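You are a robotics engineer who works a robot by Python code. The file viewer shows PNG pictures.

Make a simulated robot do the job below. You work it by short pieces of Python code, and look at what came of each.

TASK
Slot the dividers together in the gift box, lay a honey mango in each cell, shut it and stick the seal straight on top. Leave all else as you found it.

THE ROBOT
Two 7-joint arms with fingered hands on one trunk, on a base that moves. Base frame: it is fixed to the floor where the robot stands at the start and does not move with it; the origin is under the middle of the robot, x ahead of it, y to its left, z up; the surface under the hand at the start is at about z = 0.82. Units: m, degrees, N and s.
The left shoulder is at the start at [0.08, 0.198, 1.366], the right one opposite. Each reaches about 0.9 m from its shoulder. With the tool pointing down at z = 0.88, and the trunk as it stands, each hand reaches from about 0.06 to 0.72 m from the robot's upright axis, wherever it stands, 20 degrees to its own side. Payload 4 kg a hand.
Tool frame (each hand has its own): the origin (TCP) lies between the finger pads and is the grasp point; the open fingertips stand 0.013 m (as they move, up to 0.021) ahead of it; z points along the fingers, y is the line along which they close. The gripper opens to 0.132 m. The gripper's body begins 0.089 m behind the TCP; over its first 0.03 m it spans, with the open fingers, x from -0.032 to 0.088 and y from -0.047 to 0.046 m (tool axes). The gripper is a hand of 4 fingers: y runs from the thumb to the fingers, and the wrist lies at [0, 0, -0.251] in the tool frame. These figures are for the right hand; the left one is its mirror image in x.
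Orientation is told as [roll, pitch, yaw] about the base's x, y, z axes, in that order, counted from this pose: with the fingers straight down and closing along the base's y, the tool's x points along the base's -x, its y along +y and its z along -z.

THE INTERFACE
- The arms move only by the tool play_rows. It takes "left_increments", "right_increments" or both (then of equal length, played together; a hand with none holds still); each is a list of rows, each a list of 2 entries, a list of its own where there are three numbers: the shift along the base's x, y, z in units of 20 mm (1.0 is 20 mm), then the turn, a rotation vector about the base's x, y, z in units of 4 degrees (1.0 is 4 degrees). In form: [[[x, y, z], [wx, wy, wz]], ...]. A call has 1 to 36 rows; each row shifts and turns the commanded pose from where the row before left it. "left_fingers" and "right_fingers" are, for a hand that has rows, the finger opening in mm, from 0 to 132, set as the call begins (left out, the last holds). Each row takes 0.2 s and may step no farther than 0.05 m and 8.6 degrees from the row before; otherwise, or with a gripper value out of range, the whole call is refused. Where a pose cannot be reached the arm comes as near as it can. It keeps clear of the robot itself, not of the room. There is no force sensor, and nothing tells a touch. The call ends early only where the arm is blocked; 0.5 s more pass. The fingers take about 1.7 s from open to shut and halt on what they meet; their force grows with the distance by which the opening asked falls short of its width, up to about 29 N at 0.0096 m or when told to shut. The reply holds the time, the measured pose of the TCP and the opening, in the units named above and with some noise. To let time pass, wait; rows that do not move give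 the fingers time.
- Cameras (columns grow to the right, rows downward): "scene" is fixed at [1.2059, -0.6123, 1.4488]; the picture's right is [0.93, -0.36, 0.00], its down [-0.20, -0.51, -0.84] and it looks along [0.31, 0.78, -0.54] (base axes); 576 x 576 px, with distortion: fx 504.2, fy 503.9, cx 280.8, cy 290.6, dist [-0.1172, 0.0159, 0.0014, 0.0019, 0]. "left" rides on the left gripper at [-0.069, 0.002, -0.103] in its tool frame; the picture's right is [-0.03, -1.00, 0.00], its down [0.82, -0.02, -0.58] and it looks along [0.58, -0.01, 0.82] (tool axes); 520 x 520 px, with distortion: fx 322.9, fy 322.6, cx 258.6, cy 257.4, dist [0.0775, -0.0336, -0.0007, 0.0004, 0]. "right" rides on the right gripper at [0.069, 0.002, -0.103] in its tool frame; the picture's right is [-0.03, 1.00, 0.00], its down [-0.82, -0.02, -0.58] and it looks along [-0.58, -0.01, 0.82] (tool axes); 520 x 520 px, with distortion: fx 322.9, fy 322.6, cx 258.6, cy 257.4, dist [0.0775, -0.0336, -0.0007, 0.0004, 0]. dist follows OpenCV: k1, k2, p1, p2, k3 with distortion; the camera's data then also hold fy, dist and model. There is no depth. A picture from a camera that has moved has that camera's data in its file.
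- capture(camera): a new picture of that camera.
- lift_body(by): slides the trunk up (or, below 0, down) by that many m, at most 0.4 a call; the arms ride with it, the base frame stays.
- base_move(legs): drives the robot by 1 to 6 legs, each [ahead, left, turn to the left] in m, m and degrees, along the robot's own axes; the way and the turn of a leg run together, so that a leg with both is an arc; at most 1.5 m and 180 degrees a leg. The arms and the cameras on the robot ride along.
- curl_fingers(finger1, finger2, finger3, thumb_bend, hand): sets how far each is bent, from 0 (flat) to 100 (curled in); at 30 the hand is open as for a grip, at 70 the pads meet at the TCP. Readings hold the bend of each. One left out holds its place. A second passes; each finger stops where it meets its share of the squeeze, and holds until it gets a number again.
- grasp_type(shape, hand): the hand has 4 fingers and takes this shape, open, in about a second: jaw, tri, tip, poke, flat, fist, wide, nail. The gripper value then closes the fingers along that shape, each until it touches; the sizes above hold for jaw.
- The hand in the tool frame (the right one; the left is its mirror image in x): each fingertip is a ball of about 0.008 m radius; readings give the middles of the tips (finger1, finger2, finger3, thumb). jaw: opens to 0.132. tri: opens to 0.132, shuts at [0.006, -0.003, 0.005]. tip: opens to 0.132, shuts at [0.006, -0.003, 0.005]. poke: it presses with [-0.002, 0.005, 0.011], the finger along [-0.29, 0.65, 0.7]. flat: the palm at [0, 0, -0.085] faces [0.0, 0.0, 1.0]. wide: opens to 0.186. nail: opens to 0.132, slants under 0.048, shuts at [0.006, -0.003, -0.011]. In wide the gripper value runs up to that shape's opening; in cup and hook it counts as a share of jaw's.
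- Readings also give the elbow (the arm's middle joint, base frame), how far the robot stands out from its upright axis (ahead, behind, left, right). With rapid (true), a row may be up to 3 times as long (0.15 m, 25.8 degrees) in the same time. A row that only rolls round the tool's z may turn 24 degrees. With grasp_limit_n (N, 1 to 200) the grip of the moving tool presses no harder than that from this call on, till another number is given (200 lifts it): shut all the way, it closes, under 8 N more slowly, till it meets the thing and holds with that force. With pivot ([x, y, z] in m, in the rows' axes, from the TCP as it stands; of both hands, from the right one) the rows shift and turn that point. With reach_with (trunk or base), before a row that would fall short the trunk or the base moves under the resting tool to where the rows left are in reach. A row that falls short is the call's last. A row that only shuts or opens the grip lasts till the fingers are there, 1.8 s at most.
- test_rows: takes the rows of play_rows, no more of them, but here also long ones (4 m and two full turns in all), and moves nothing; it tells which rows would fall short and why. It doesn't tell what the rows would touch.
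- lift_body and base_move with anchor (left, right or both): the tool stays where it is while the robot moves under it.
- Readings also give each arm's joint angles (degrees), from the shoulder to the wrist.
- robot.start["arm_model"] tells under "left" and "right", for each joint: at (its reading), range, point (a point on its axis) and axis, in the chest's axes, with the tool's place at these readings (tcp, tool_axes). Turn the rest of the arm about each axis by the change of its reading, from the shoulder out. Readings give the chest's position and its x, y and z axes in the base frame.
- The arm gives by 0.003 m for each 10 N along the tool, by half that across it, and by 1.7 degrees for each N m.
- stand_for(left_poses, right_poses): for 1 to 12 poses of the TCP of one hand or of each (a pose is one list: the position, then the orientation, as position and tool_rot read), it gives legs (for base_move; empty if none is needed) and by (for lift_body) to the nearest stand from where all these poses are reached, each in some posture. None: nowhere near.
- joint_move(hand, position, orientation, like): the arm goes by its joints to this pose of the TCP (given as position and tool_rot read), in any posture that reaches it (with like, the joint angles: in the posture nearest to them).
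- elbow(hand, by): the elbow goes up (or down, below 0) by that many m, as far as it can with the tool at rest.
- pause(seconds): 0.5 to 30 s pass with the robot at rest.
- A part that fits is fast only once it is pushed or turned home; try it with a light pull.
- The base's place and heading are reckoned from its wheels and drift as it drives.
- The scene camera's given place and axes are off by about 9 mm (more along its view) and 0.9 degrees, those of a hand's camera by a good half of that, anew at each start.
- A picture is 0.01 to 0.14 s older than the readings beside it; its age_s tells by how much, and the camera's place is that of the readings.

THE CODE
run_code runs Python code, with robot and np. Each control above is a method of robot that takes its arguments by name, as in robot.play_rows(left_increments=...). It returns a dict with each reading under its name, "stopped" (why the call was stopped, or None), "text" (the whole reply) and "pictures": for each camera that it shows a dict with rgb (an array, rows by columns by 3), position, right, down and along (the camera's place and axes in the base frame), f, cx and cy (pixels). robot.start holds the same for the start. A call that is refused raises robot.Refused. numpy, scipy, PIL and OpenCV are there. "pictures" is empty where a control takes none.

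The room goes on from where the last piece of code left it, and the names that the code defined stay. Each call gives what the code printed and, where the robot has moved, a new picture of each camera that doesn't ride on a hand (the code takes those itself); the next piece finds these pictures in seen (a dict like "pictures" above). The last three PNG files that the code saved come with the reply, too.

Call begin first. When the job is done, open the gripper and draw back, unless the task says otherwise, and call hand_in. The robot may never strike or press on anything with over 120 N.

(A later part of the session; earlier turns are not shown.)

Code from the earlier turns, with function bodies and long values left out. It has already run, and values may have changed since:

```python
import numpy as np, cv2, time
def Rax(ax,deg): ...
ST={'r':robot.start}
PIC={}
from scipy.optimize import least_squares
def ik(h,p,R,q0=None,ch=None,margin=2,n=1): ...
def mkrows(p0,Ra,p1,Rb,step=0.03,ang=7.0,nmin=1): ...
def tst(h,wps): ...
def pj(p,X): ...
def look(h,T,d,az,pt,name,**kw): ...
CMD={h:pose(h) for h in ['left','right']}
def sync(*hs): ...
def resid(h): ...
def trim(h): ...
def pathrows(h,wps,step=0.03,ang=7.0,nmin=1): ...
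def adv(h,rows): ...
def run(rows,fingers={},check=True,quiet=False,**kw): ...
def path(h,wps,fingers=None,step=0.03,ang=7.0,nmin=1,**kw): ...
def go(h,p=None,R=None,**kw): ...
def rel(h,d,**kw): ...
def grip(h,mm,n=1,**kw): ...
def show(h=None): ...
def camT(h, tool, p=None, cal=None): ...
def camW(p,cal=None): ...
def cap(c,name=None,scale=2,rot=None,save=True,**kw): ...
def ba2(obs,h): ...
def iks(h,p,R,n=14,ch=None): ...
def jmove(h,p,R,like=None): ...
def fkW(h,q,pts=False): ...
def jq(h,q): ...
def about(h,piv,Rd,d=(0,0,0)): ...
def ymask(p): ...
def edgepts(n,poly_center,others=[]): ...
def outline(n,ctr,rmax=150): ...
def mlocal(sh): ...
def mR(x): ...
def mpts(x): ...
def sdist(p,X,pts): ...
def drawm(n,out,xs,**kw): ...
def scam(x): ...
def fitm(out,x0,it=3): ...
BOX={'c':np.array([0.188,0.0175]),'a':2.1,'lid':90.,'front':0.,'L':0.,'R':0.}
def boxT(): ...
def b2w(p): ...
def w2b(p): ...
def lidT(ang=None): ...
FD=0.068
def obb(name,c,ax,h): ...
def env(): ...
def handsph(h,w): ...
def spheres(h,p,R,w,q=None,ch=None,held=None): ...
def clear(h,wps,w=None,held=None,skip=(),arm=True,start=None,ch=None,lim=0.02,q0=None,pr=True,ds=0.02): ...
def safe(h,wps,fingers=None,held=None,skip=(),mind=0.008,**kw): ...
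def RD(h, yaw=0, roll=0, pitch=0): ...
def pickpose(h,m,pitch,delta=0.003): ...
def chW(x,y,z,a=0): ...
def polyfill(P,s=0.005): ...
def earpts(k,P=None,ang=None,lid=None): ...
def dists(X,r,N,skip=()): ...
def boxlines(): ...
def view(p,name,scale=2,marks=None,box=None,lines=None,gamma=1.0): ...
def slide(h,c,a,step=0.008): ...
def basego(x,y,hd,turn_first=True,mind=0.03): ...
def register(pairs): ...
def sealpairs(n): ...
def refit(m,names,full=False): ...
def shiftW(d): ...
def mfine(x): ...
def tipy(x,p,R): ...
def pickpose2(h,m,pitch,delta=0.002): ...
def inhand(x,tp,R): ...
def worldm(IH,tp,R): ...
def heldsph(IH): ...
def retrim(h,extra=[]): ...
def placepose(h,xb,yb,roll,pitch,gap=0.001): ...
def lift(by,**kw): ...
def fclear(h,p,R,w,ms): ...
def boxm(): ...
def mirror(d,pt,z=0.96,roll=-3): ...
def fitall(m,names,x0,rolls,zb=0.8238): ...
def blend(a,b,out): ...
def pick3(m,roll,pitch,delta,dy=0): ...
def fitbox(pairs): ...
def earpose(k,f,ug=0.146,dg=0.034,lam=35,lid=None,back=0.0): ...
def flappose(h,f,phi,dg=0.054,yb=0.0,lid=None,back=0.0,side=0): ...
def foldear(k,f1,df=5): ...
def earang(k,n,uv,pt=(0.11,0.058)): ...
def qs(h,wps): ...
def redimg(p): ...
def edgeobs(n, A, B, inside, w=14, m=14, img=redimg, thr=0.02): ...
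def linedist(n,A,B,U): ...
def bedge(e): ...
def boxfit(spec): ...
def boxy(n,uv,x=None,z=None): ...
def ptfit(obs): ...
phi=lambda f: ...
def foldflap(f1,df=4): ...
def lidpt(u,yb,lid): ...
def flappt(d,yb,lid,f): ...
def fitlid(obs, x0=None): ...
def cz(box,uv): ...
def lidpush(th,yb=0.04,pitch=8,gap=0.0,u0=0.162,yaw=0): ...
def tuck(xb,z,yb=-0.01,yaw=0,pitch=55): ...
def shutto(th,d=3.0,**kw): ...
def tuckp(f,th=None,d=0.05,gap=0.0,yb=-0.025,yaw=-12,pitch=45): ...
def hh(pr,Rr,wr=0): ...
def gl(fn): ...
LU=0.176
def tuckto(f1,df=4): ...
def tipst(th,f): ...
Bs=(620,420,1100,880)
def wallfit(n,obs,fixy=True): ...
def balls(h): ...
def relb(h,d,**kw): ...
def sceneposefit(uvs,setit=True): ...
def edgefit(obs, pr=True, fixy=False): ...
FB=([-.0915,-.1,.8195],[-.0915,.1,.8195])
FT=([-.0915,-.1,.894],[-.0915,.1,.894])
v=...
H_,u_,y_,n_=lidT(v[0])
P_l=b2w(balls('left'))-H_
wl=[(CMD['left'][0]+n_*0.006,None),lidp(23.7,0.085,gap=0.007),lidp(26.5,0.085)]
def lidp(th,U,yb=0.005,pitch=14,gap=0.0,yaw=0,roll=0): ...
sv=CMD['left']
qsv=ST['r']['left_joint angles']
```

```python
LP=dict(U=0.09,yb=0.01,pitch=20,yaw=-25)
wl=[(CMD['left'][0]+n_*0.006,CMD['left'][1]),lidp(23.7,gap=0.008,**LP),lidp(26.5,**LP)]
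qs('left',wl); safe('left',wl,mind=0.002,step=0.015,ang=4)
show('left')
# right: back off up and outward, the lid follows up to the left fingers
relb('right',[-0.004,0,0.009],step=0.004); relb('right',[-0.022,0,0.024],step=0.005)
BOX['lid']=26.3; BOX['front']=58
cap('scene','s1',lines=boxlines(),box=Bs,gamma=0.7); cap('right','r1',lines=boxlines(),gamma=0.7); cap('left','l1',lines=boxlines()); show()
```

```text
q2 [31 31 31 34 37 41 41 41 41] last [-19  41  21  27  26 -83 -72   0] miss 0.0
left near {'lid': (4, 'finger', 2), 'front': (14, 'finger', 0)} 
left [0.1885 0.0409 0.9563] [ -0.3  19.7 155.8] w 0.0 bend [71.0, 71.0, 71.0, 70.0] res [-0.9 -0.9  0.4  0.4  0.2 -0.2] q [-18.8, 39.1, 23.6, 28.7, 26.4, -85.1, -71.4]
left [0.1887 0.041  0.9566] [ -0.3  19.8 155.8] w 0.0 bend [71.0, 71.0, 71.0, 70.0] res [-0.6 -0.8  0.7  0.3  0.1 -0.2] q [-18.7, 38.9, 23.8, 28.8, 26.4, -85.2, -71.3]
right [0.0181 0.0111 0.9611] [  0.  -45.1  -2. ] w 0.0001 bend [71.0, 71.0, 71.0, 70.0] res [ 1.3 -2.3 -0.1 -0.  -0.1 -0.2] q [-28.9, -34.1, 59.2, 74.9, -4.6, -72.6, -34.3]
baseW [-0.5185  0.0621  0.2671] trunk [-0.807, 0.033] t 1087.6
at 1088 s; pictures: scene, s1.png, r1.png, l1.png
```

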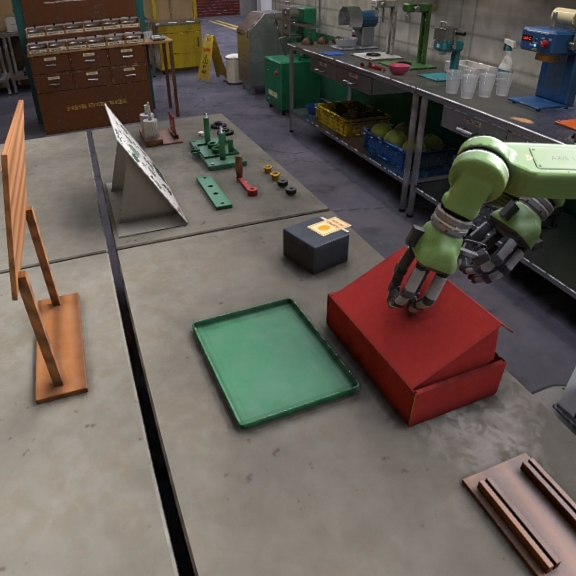

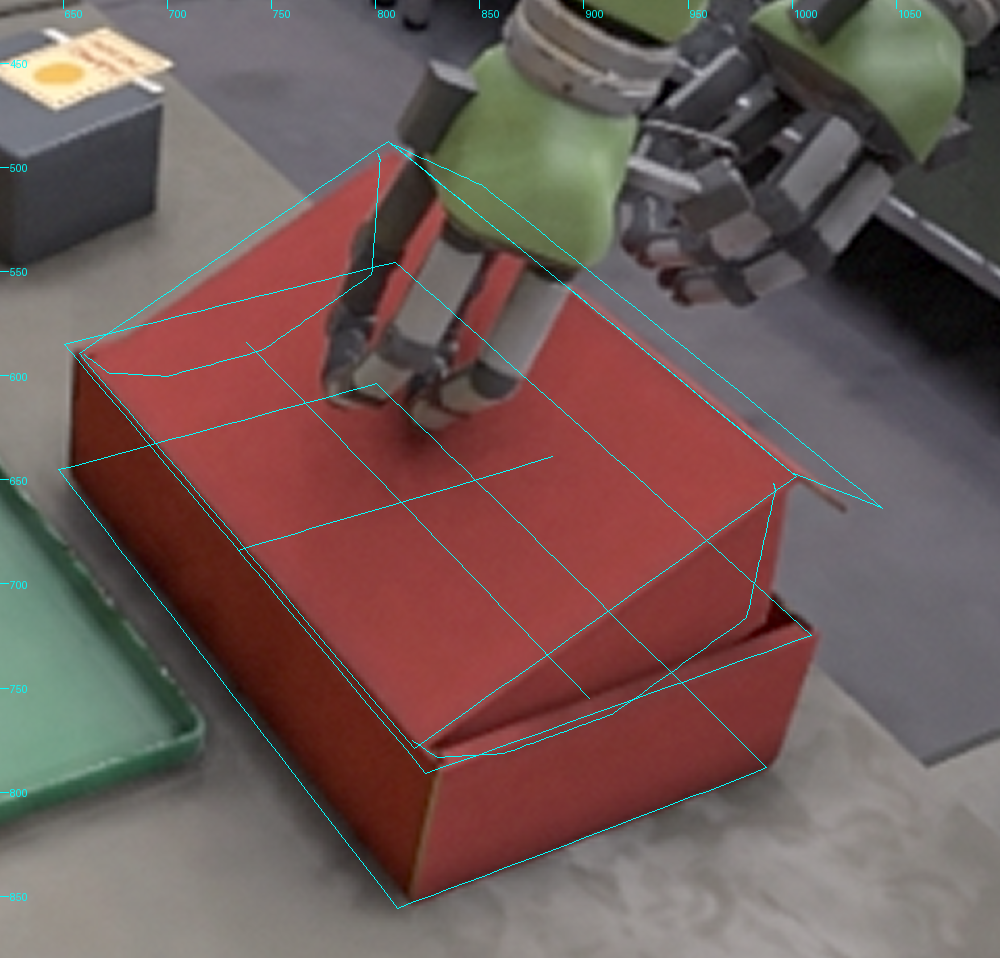

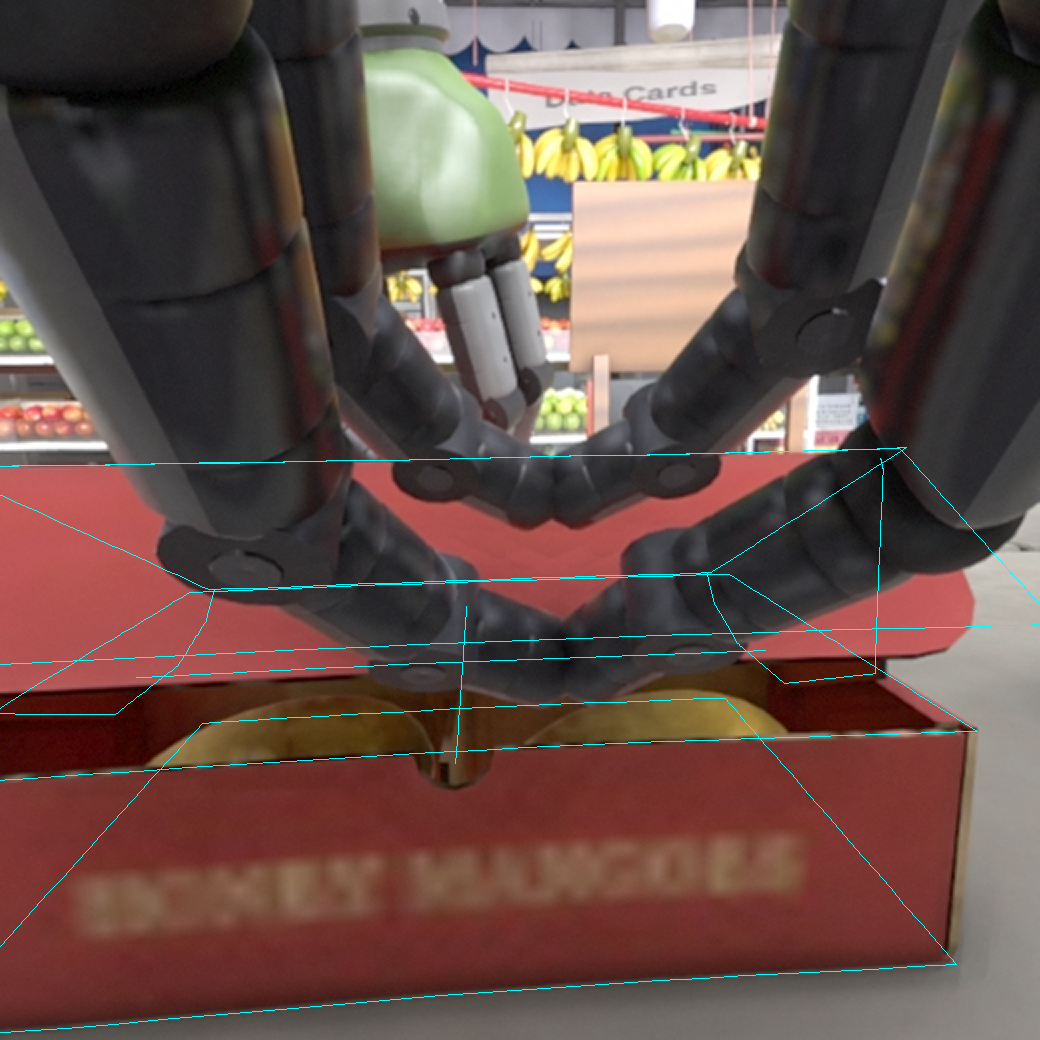

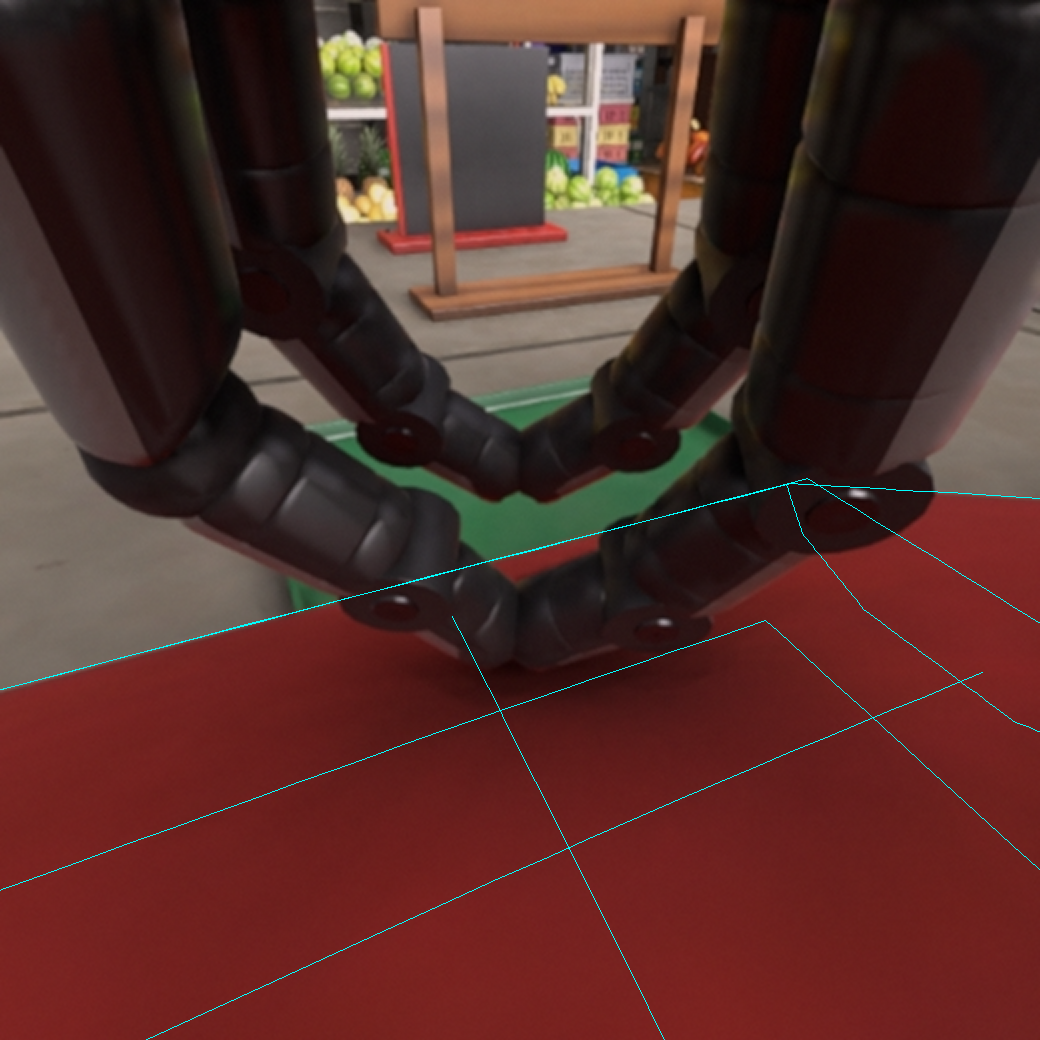

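```python
v=fitlid([('r1','lid',LU+0.001,None,(60,465)),('r1','lid',LU+0.001,None,(760,454)),('r1','flap',FD,None,(100,688)),('r1','flap',FD,None,(900,657))],[26,63]); tipst(*v)
TH=round(v[0],1); F0=v[1]; BOX['lid']=TH
L0=CMD['left']
def both(wl_,wr_):
    rl=[];rr=[]; pl_,Rl_=CMD['left']; pr_,Rr_=CMD['right']
    for (a1,A1),(a2,A2) in zip(wl_,wr_):
        x1=mkrows(pl_,Rl_,a1,A1,0.03,7,1); x2=mkrows(pr_,Rr_,a2,A2,0.03,7,1); assert len(x1)==len(x2)==1
        rl+=x1; rr+=x2; pl_,Rl_,pr_,Rr_=a1,A1,a2,A2
    return run({'left':rl,'right':rr})
def rp(f,gap=0): return tuckp(f,TH,d=0.057-0.008*np.radians(f-F0)-0.002*(f-F0)/41,gap=gap,yb=0.008,yaw=0)
def lp(f): return (L0[0]-lidT(TH)[3]*np.interp(f,[72,100],[0,0.003]),L0[1])
path('right',[rp(F0,0.012),rp(F0,0.002)],step=0.01)
fs=np.linspace(F0,94,9); both([lp(f) for f in fs],[rp(f) for f in fs]); BOX['front']=92
cap('scene','s1',lines=boxlines(),box=Bs,gamma=0.7); cap('right','r1',lines=boxlines(),gamma=0.7); show()
```

```text
lid, flap [26.1 66. ] res [ 1.2 -1.1  0.9 -1. ]
tip box x,z [-0.1208  0.9292] r 0.213
left [0.1868 0.0416 0.9556] [ -0.2  19.8 155.8] w 0.0 bend [71.0, 71.0, 71.0, 70.0] res [-1.6 -0.1  1.9  0.3  0.1 -0.3] q [-18.7, 38.6, 23.9, 29.0, 26.4, -85.2, -71.3]
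right [0.0483 0.0415 0.9184] [ -0.1 -44.9   1.2] w 0.0001 bend [71.0, 71.0, 71.0, 70.0] res [-0.5 -2.  -1.  -0.1  0.1  0. ] q [-29.4, -23.3, 52.5, 64.4, -7.2, -64.4, -36.6]
baseW [-0.5185  0.0621  0.2671] trunk [-0.807, 0.033] t 1091.0
at 1091 s; pictures: scene, s1.png, r1.png
```

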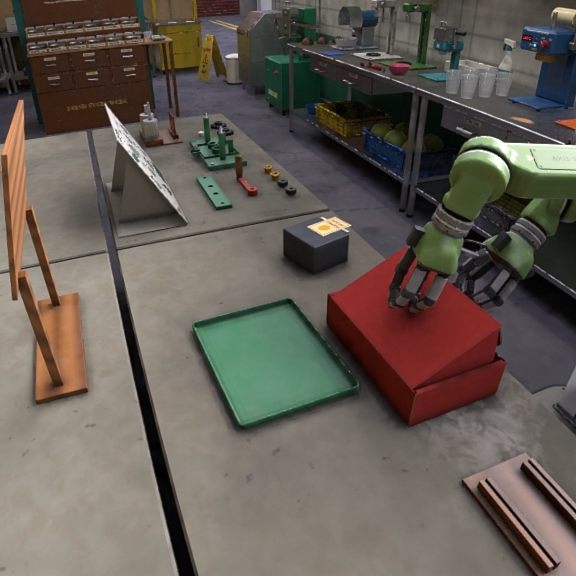

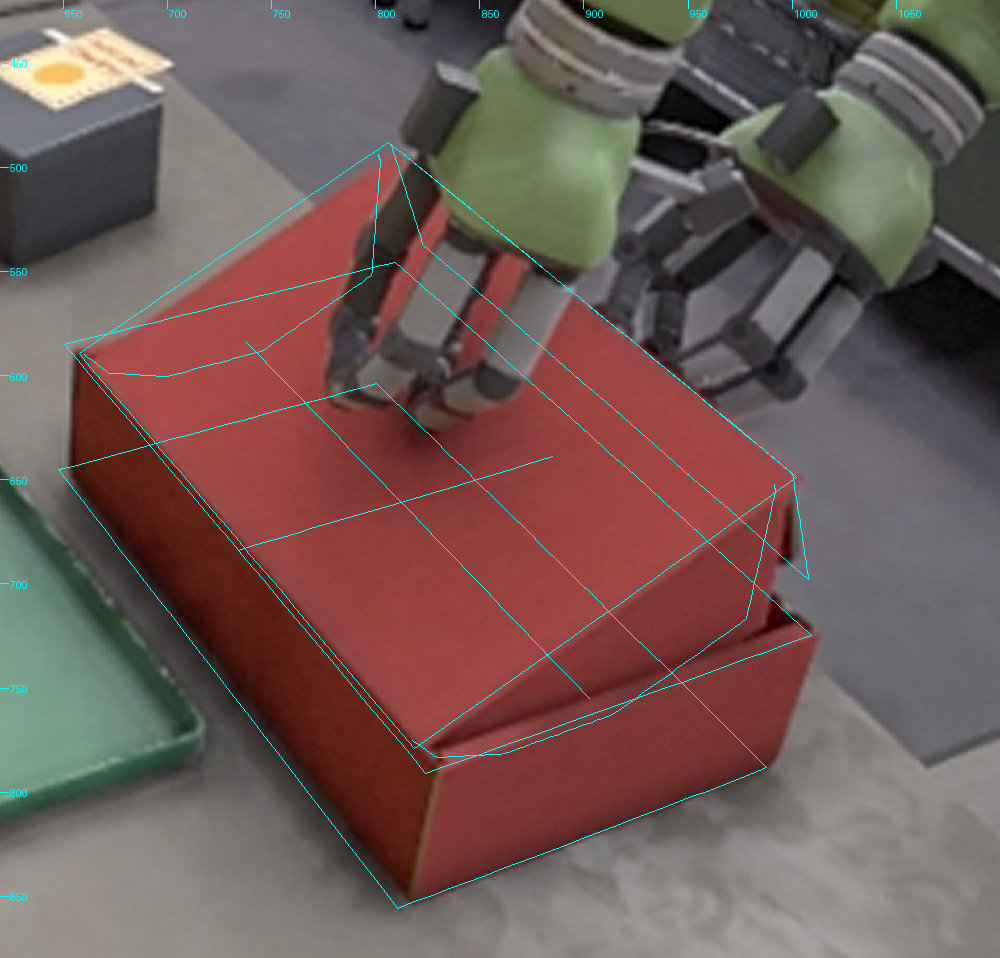

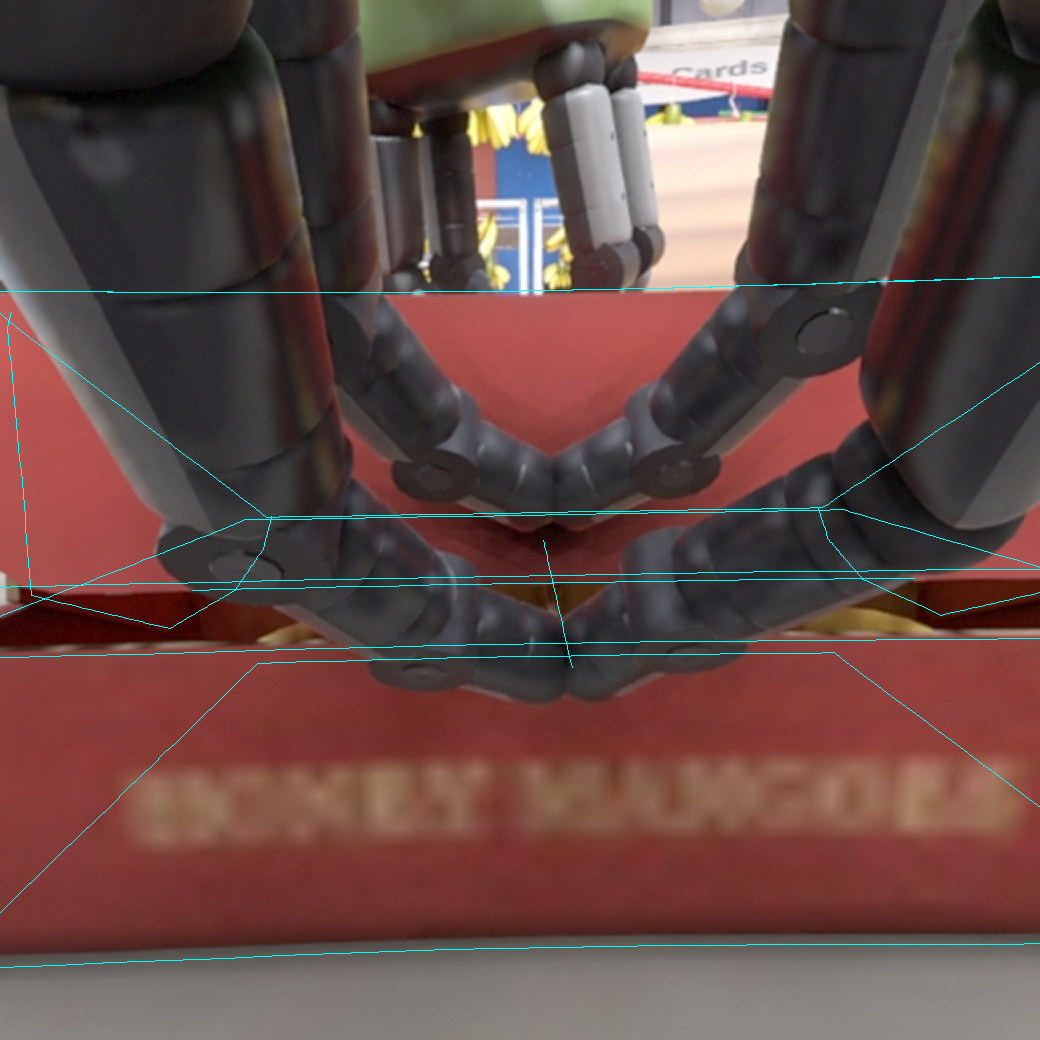

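```python
fs=np.linspace(96,105,5); both([lp(f) for f in fs],[rp(f) for f in fs]); BOX['front']=104
cap('scene','s1',lines=boxlines(),box=Bs,gamma=0.7); cap('right','r1',lines=boxlines(),gamma=0.7); show(); view(PIC['s1'],'s2',box=(940,620,1060,760),gamma=0.6); print(np.round(balls('right'),4))
```

```text
left [0.1869 0.0413 0.9555] [ -0.2  19.8 155.8] w 0.0 bend [71.0, 71.0, 71.0, 70.0] res [-1.2 -0.5  2.3  0.3  0.1 -0.3] q [-18.8, 38.8, 23.8, 28.9, 26.3, -85.1, -71.3]
right [0.0578 0.0412 0.9163] [ -0.1 -44.9   1.1] w 0.0001 bend [71.0, 71.0, 71.0, 70.0] res [-0.5 -2.5 -0.6 -0.1  0.1 -0.1] q [-28.6, -21.2, 51.6, 62.6, -7.1, -63.5, -37.5]
baseW [-0.5185  0.0621  0.2671] trunk [-0.807, 0.033] t 1092.4
[[-0.1134  0.0093  0.9   ]
 [-0.0874  0.0105  0.9265]
 [-0.0881  0.0011  0.9258]
 [-0.1127  0.0004  0.9002]]
at 1092 s; pictures: scene, s1.png, r1.png, s2.png
```

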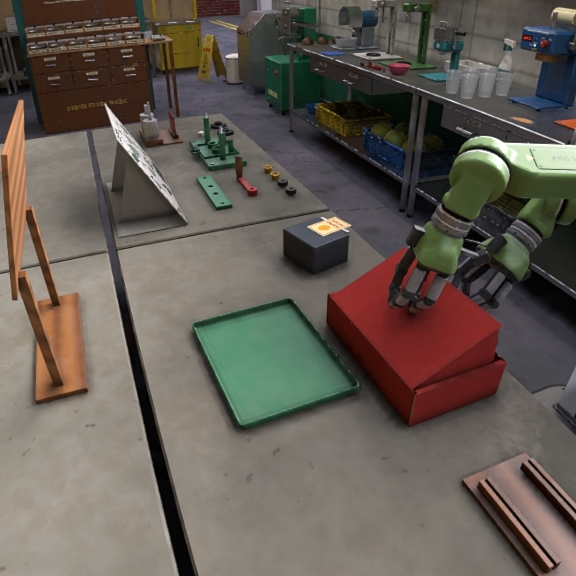

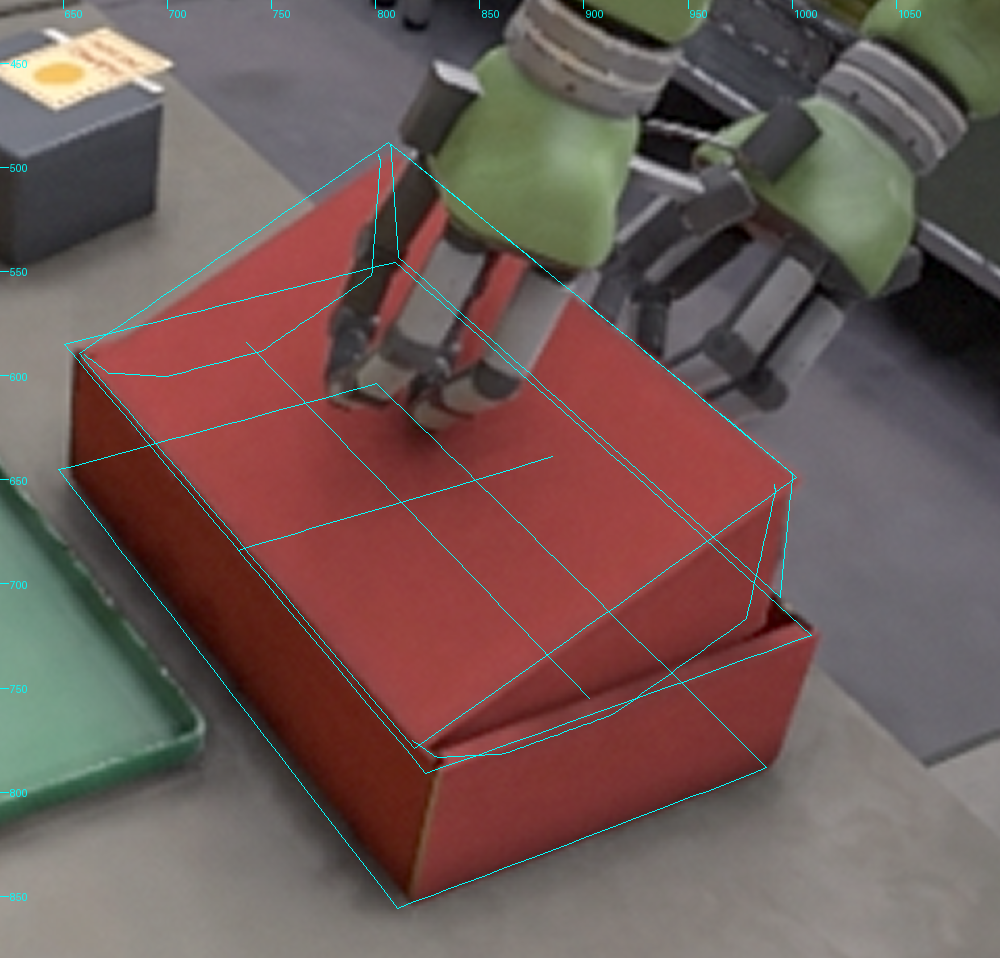

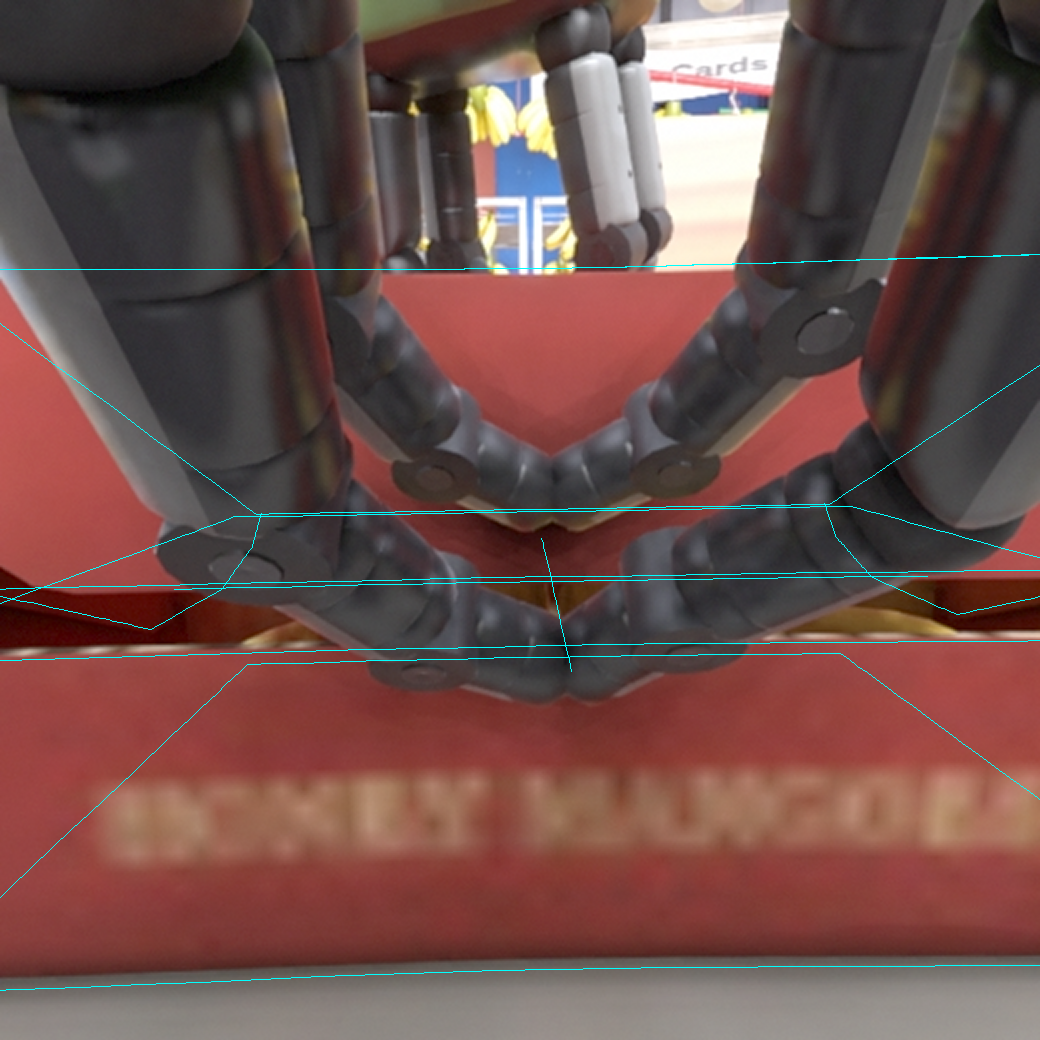

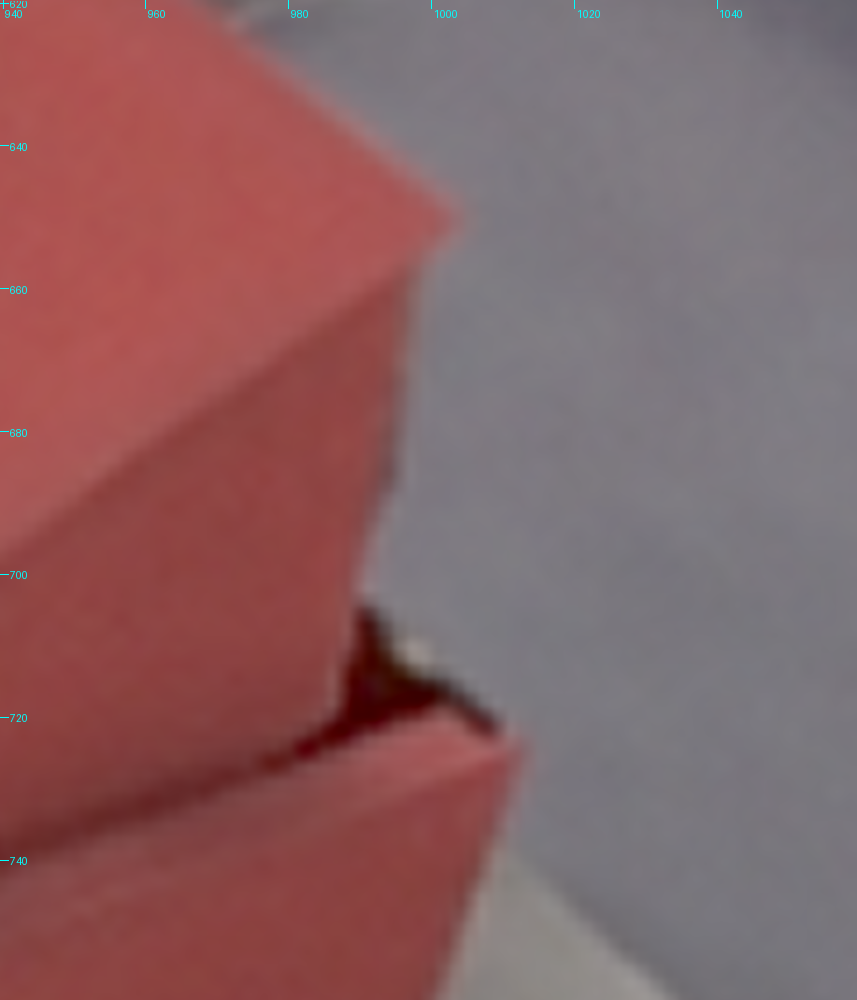

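```python
relb('right',[0.0035,0,0.0],step=0.002)
def abouthinge(h,dth):
    H,u,y,n=lidT(); Rd=Rax(y,-dth); p_,R_=CMD[h]
    tipc=p_+R_@np.array([-0.018,0,0.005]); return (p_+(H+Rd@(tipc-H))-tipc,R_)
print(w2b(abouthinge('right',5)[0])-w2b(CMD['right'][0]), w2b(abouthinge('left',5)[0])-w2b(CMD['left'][0]))
assert abouthinge('right',5)[0][2]<CMD['right'][0][2]
ds=np.linspace(0,5.3,7)[1:]; both([abouthinge('left',d) for d in ds],[abouthinge('right',d) for d in ds]); BOX['lid']=20.7; BOX['front']=105
cap('scene','s1',lines=boxlines(),box=Bs,gamma=0.7); cap('right','r1',gamma=0.7); show(); view(PIC['s1'],'s2',box=(940,620,1060,760),gamma=0.6); print(np.round(balls('right'),4))
```

```text
[-0.002   0.     -0.0152] [-0.0038  0.     -0.0069]
left [0.1821 0.0406 0.947 ] [ -0.2  19.8 155.8] w 0.0 bend [71.0, 71.0, 71.0, 70.0] res [-2.  -1.   1.2  0.3  0.1 -0.3] q [-19.0, 37.4, 24.1, 29.6, 26.2, -84.6, -71.3]
right [0.0602 0.0404 0.8995] [ -0.2 -45.    1.1] w 0.0001 bend [71.0, 71.0, 71.0, 70.0] res [ 0.6 -3.3 -1.2 -0.1 -0.  -0.2] q [-28.5, -19.5, 49.4, 60.7, -8.7, -60.7, -37.1]
baseW [-0.5185  0.0621  0.2671] trunk [-0.807, 0.033] t 1094.8
[[-0.1109  0.0085  0.8832]
 [-0.085   0.0097  0.9097]
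 [-0.0856  0.0003  0.909 ]
 [-0.1103 -0.0004  0.8834]]
at 1095 s; pictures: scene, s1.png, r1.png, s2.png
```

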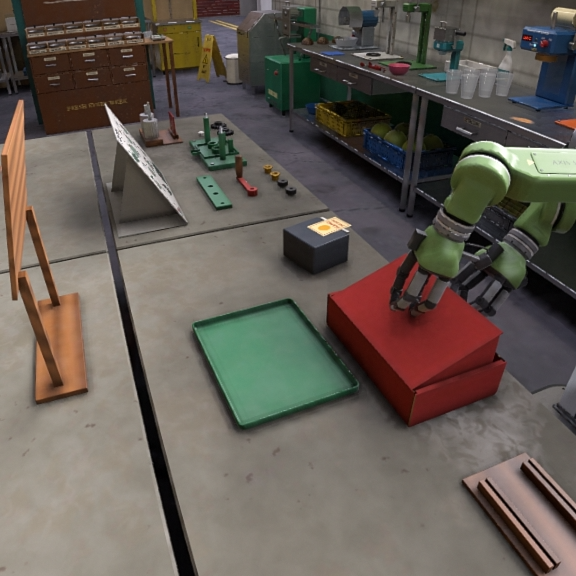

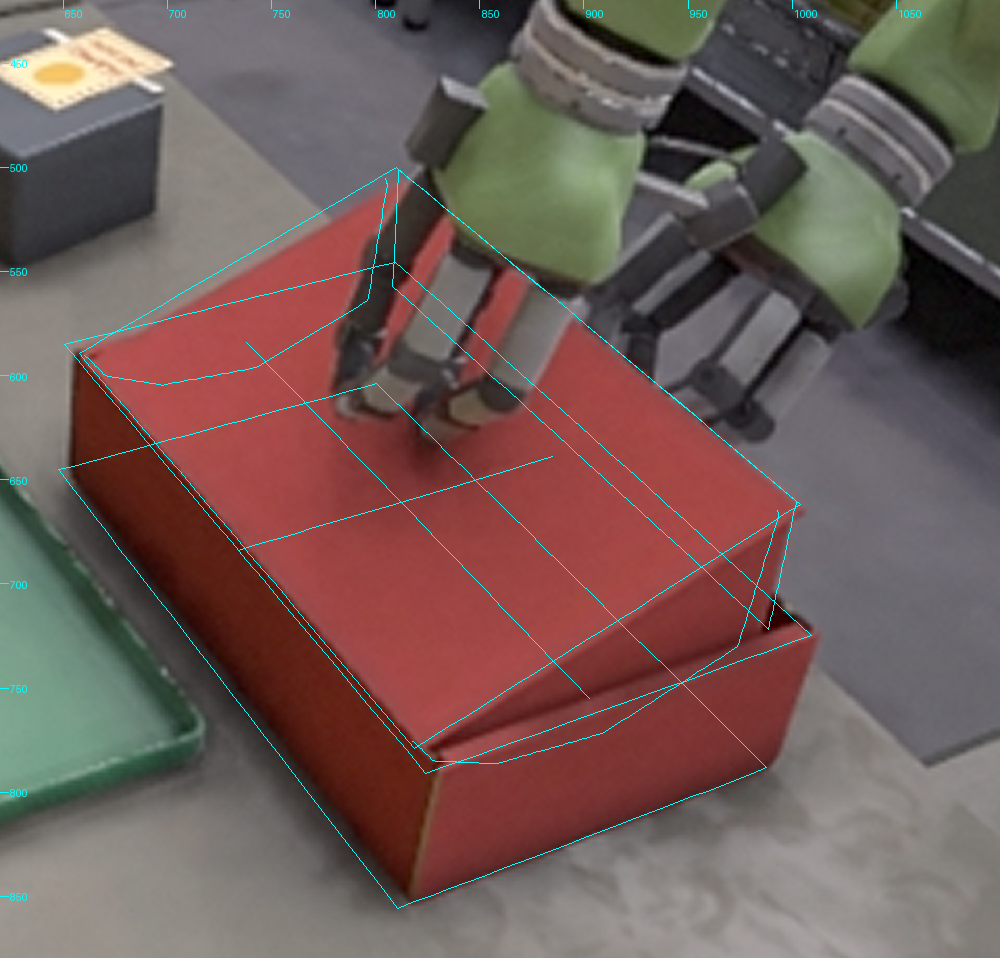

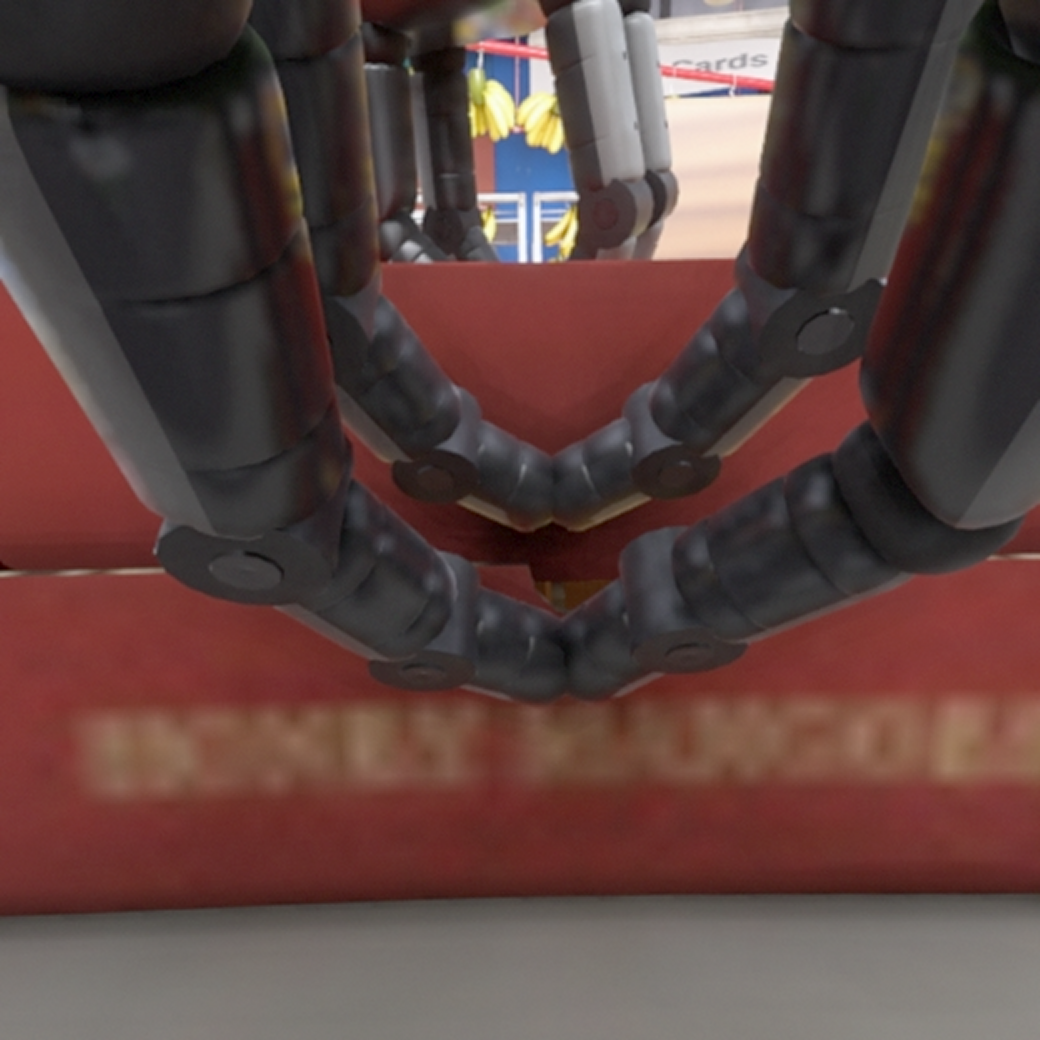

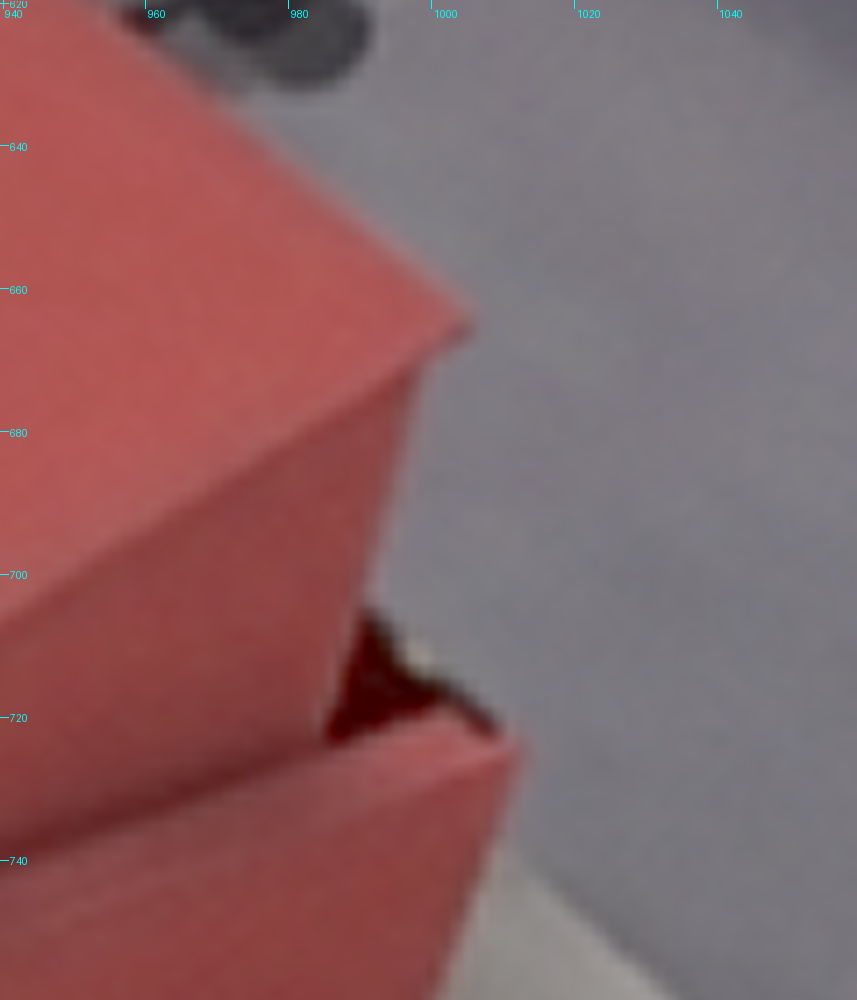

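```python
relb('right',[-0.012,0,-0.001],step=0.003); relb('right',[-0.03,0,0.012],step=0.01); BOX['front']=98; BOX['lid']=19.5
cap('scene','s1',lines=boxlines(),box=Bs,gamma=0.7); cap('right','r1',gamma=0.7,lines=boxlines()); show()
```

```text
left [0.1814 0.0411 0.947 ] [ -0.3  19.7 155.8] w 0.0 bend [71.0, 71.0, 71.0, 70.0] res [-2.7 -0.6  1.2  0.4  0.2 -0.2] q [-19.0, 37.4, 24.1, 29.6, 26.1, -84.6, -71.3]
right [0.0184 0.0396 0.9117] [ -0.2 -44.9   1.1] w 0.0001 bend [71.0, 71.0, 71.0, 70.0] res [ 0.7 -3.3  0.  -0.1  0.1 -0.2] q [-32.0, -28.9, 53.1, 68.5, -9.1, -64.8, -33.1]
baseW [-0.5185  0.0621  0.2671] trunk [-0.807, 0.033] t 1097.4
at 1097 s; pictures: scene, s1.png, r1.png
```

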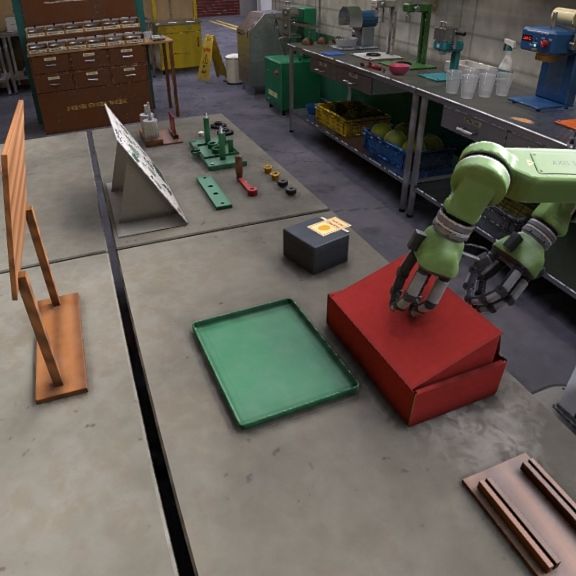

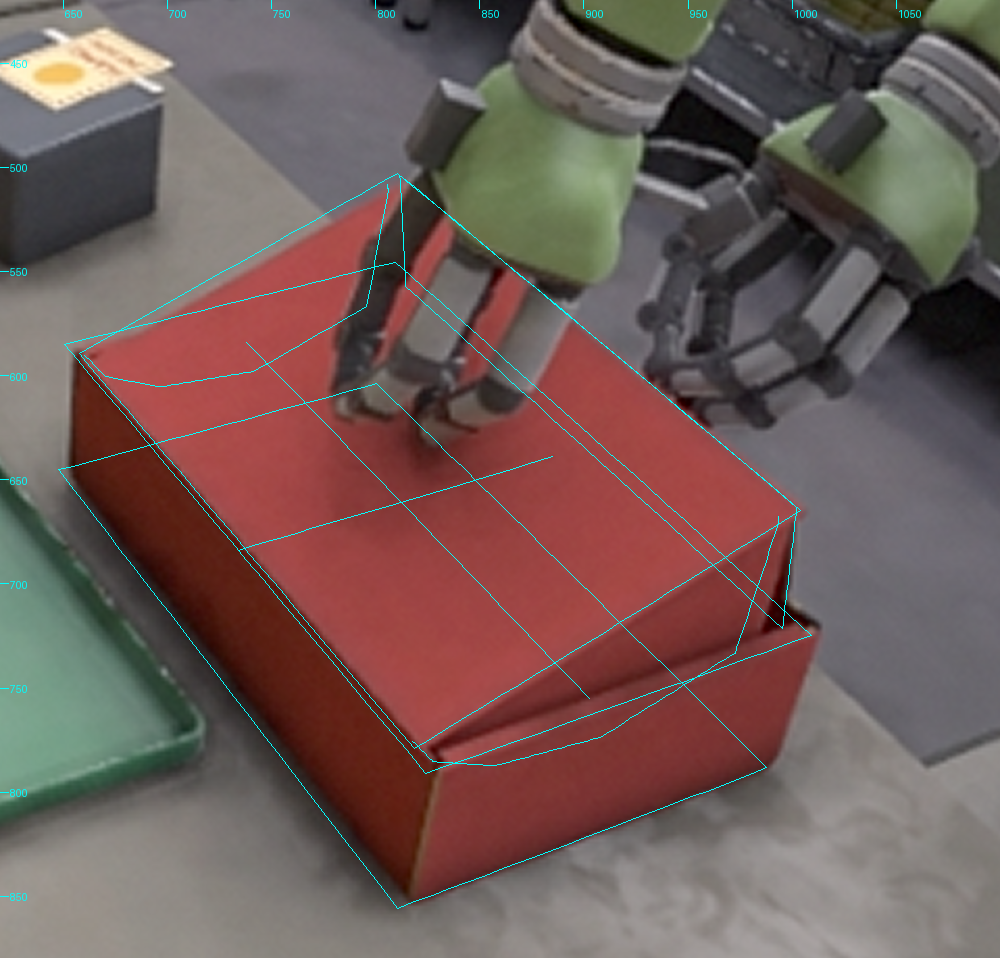

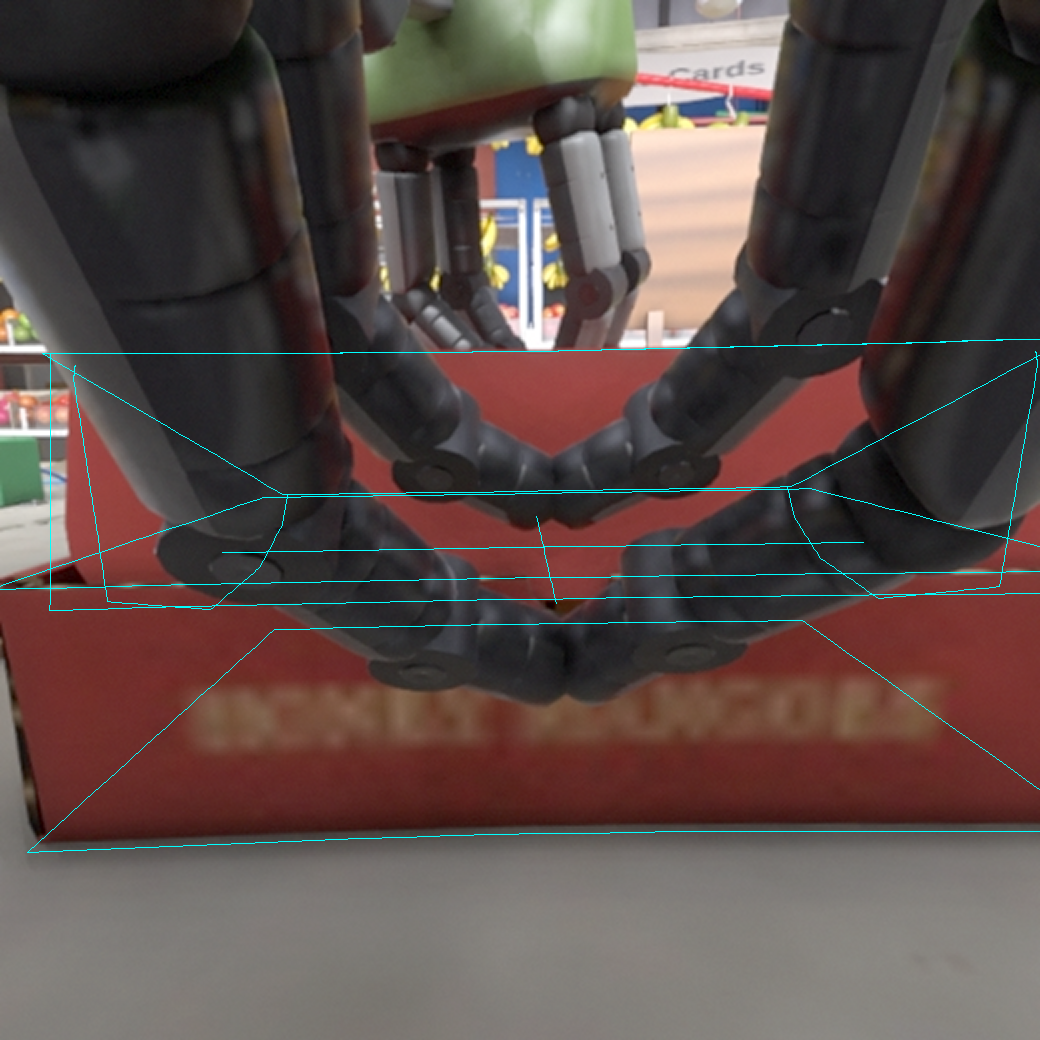

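```python
def lidrot(dth,n=None):
    n=n or int(np.ceil(abs(dth)/1.5)); path('left',[abouthinge('left',d) for d in np.linspace(0,dth,n+1)[1:]],step=0.01); BOX['lid']-=dth
lidrot(10.5); BOX['front']=96
cap('scene','s1',lines=boxlines(),box=Bs,gamma=0.7); cap('right','r1',gamma=0.7,lines=boxlines()); show()
```

```text
left [0.1781 0.0407 0.9324] [ -0.3  19.7 155.8] w 0.0 bend [71.0, 71.0, 71.0, 70.0] res [-0.1 -0.8  2.   0.4  0.2 -0.2] q [-19.2, 36.0, 23.6, 30.2, 25.4, -82.9, -71.7]
right [0.0185 0.0399 0.9116] [ -0.2 -44.9   1.1] w 0.0001 bend [71.0, 71.0, 71.0, 70.0] res [ 0.8 -3.1 -0.1 -0.1  0.1 -0.2] q [-32.0, -28.9, 53.1, 68.5, -9.1, -64.8, -33.1]
baseW [-0.5185  0.0621  0.2671] trunk [-0.807, 0.033] t 1099.1
at 1099 s; pictures: scene, s1.png, r1.png
```

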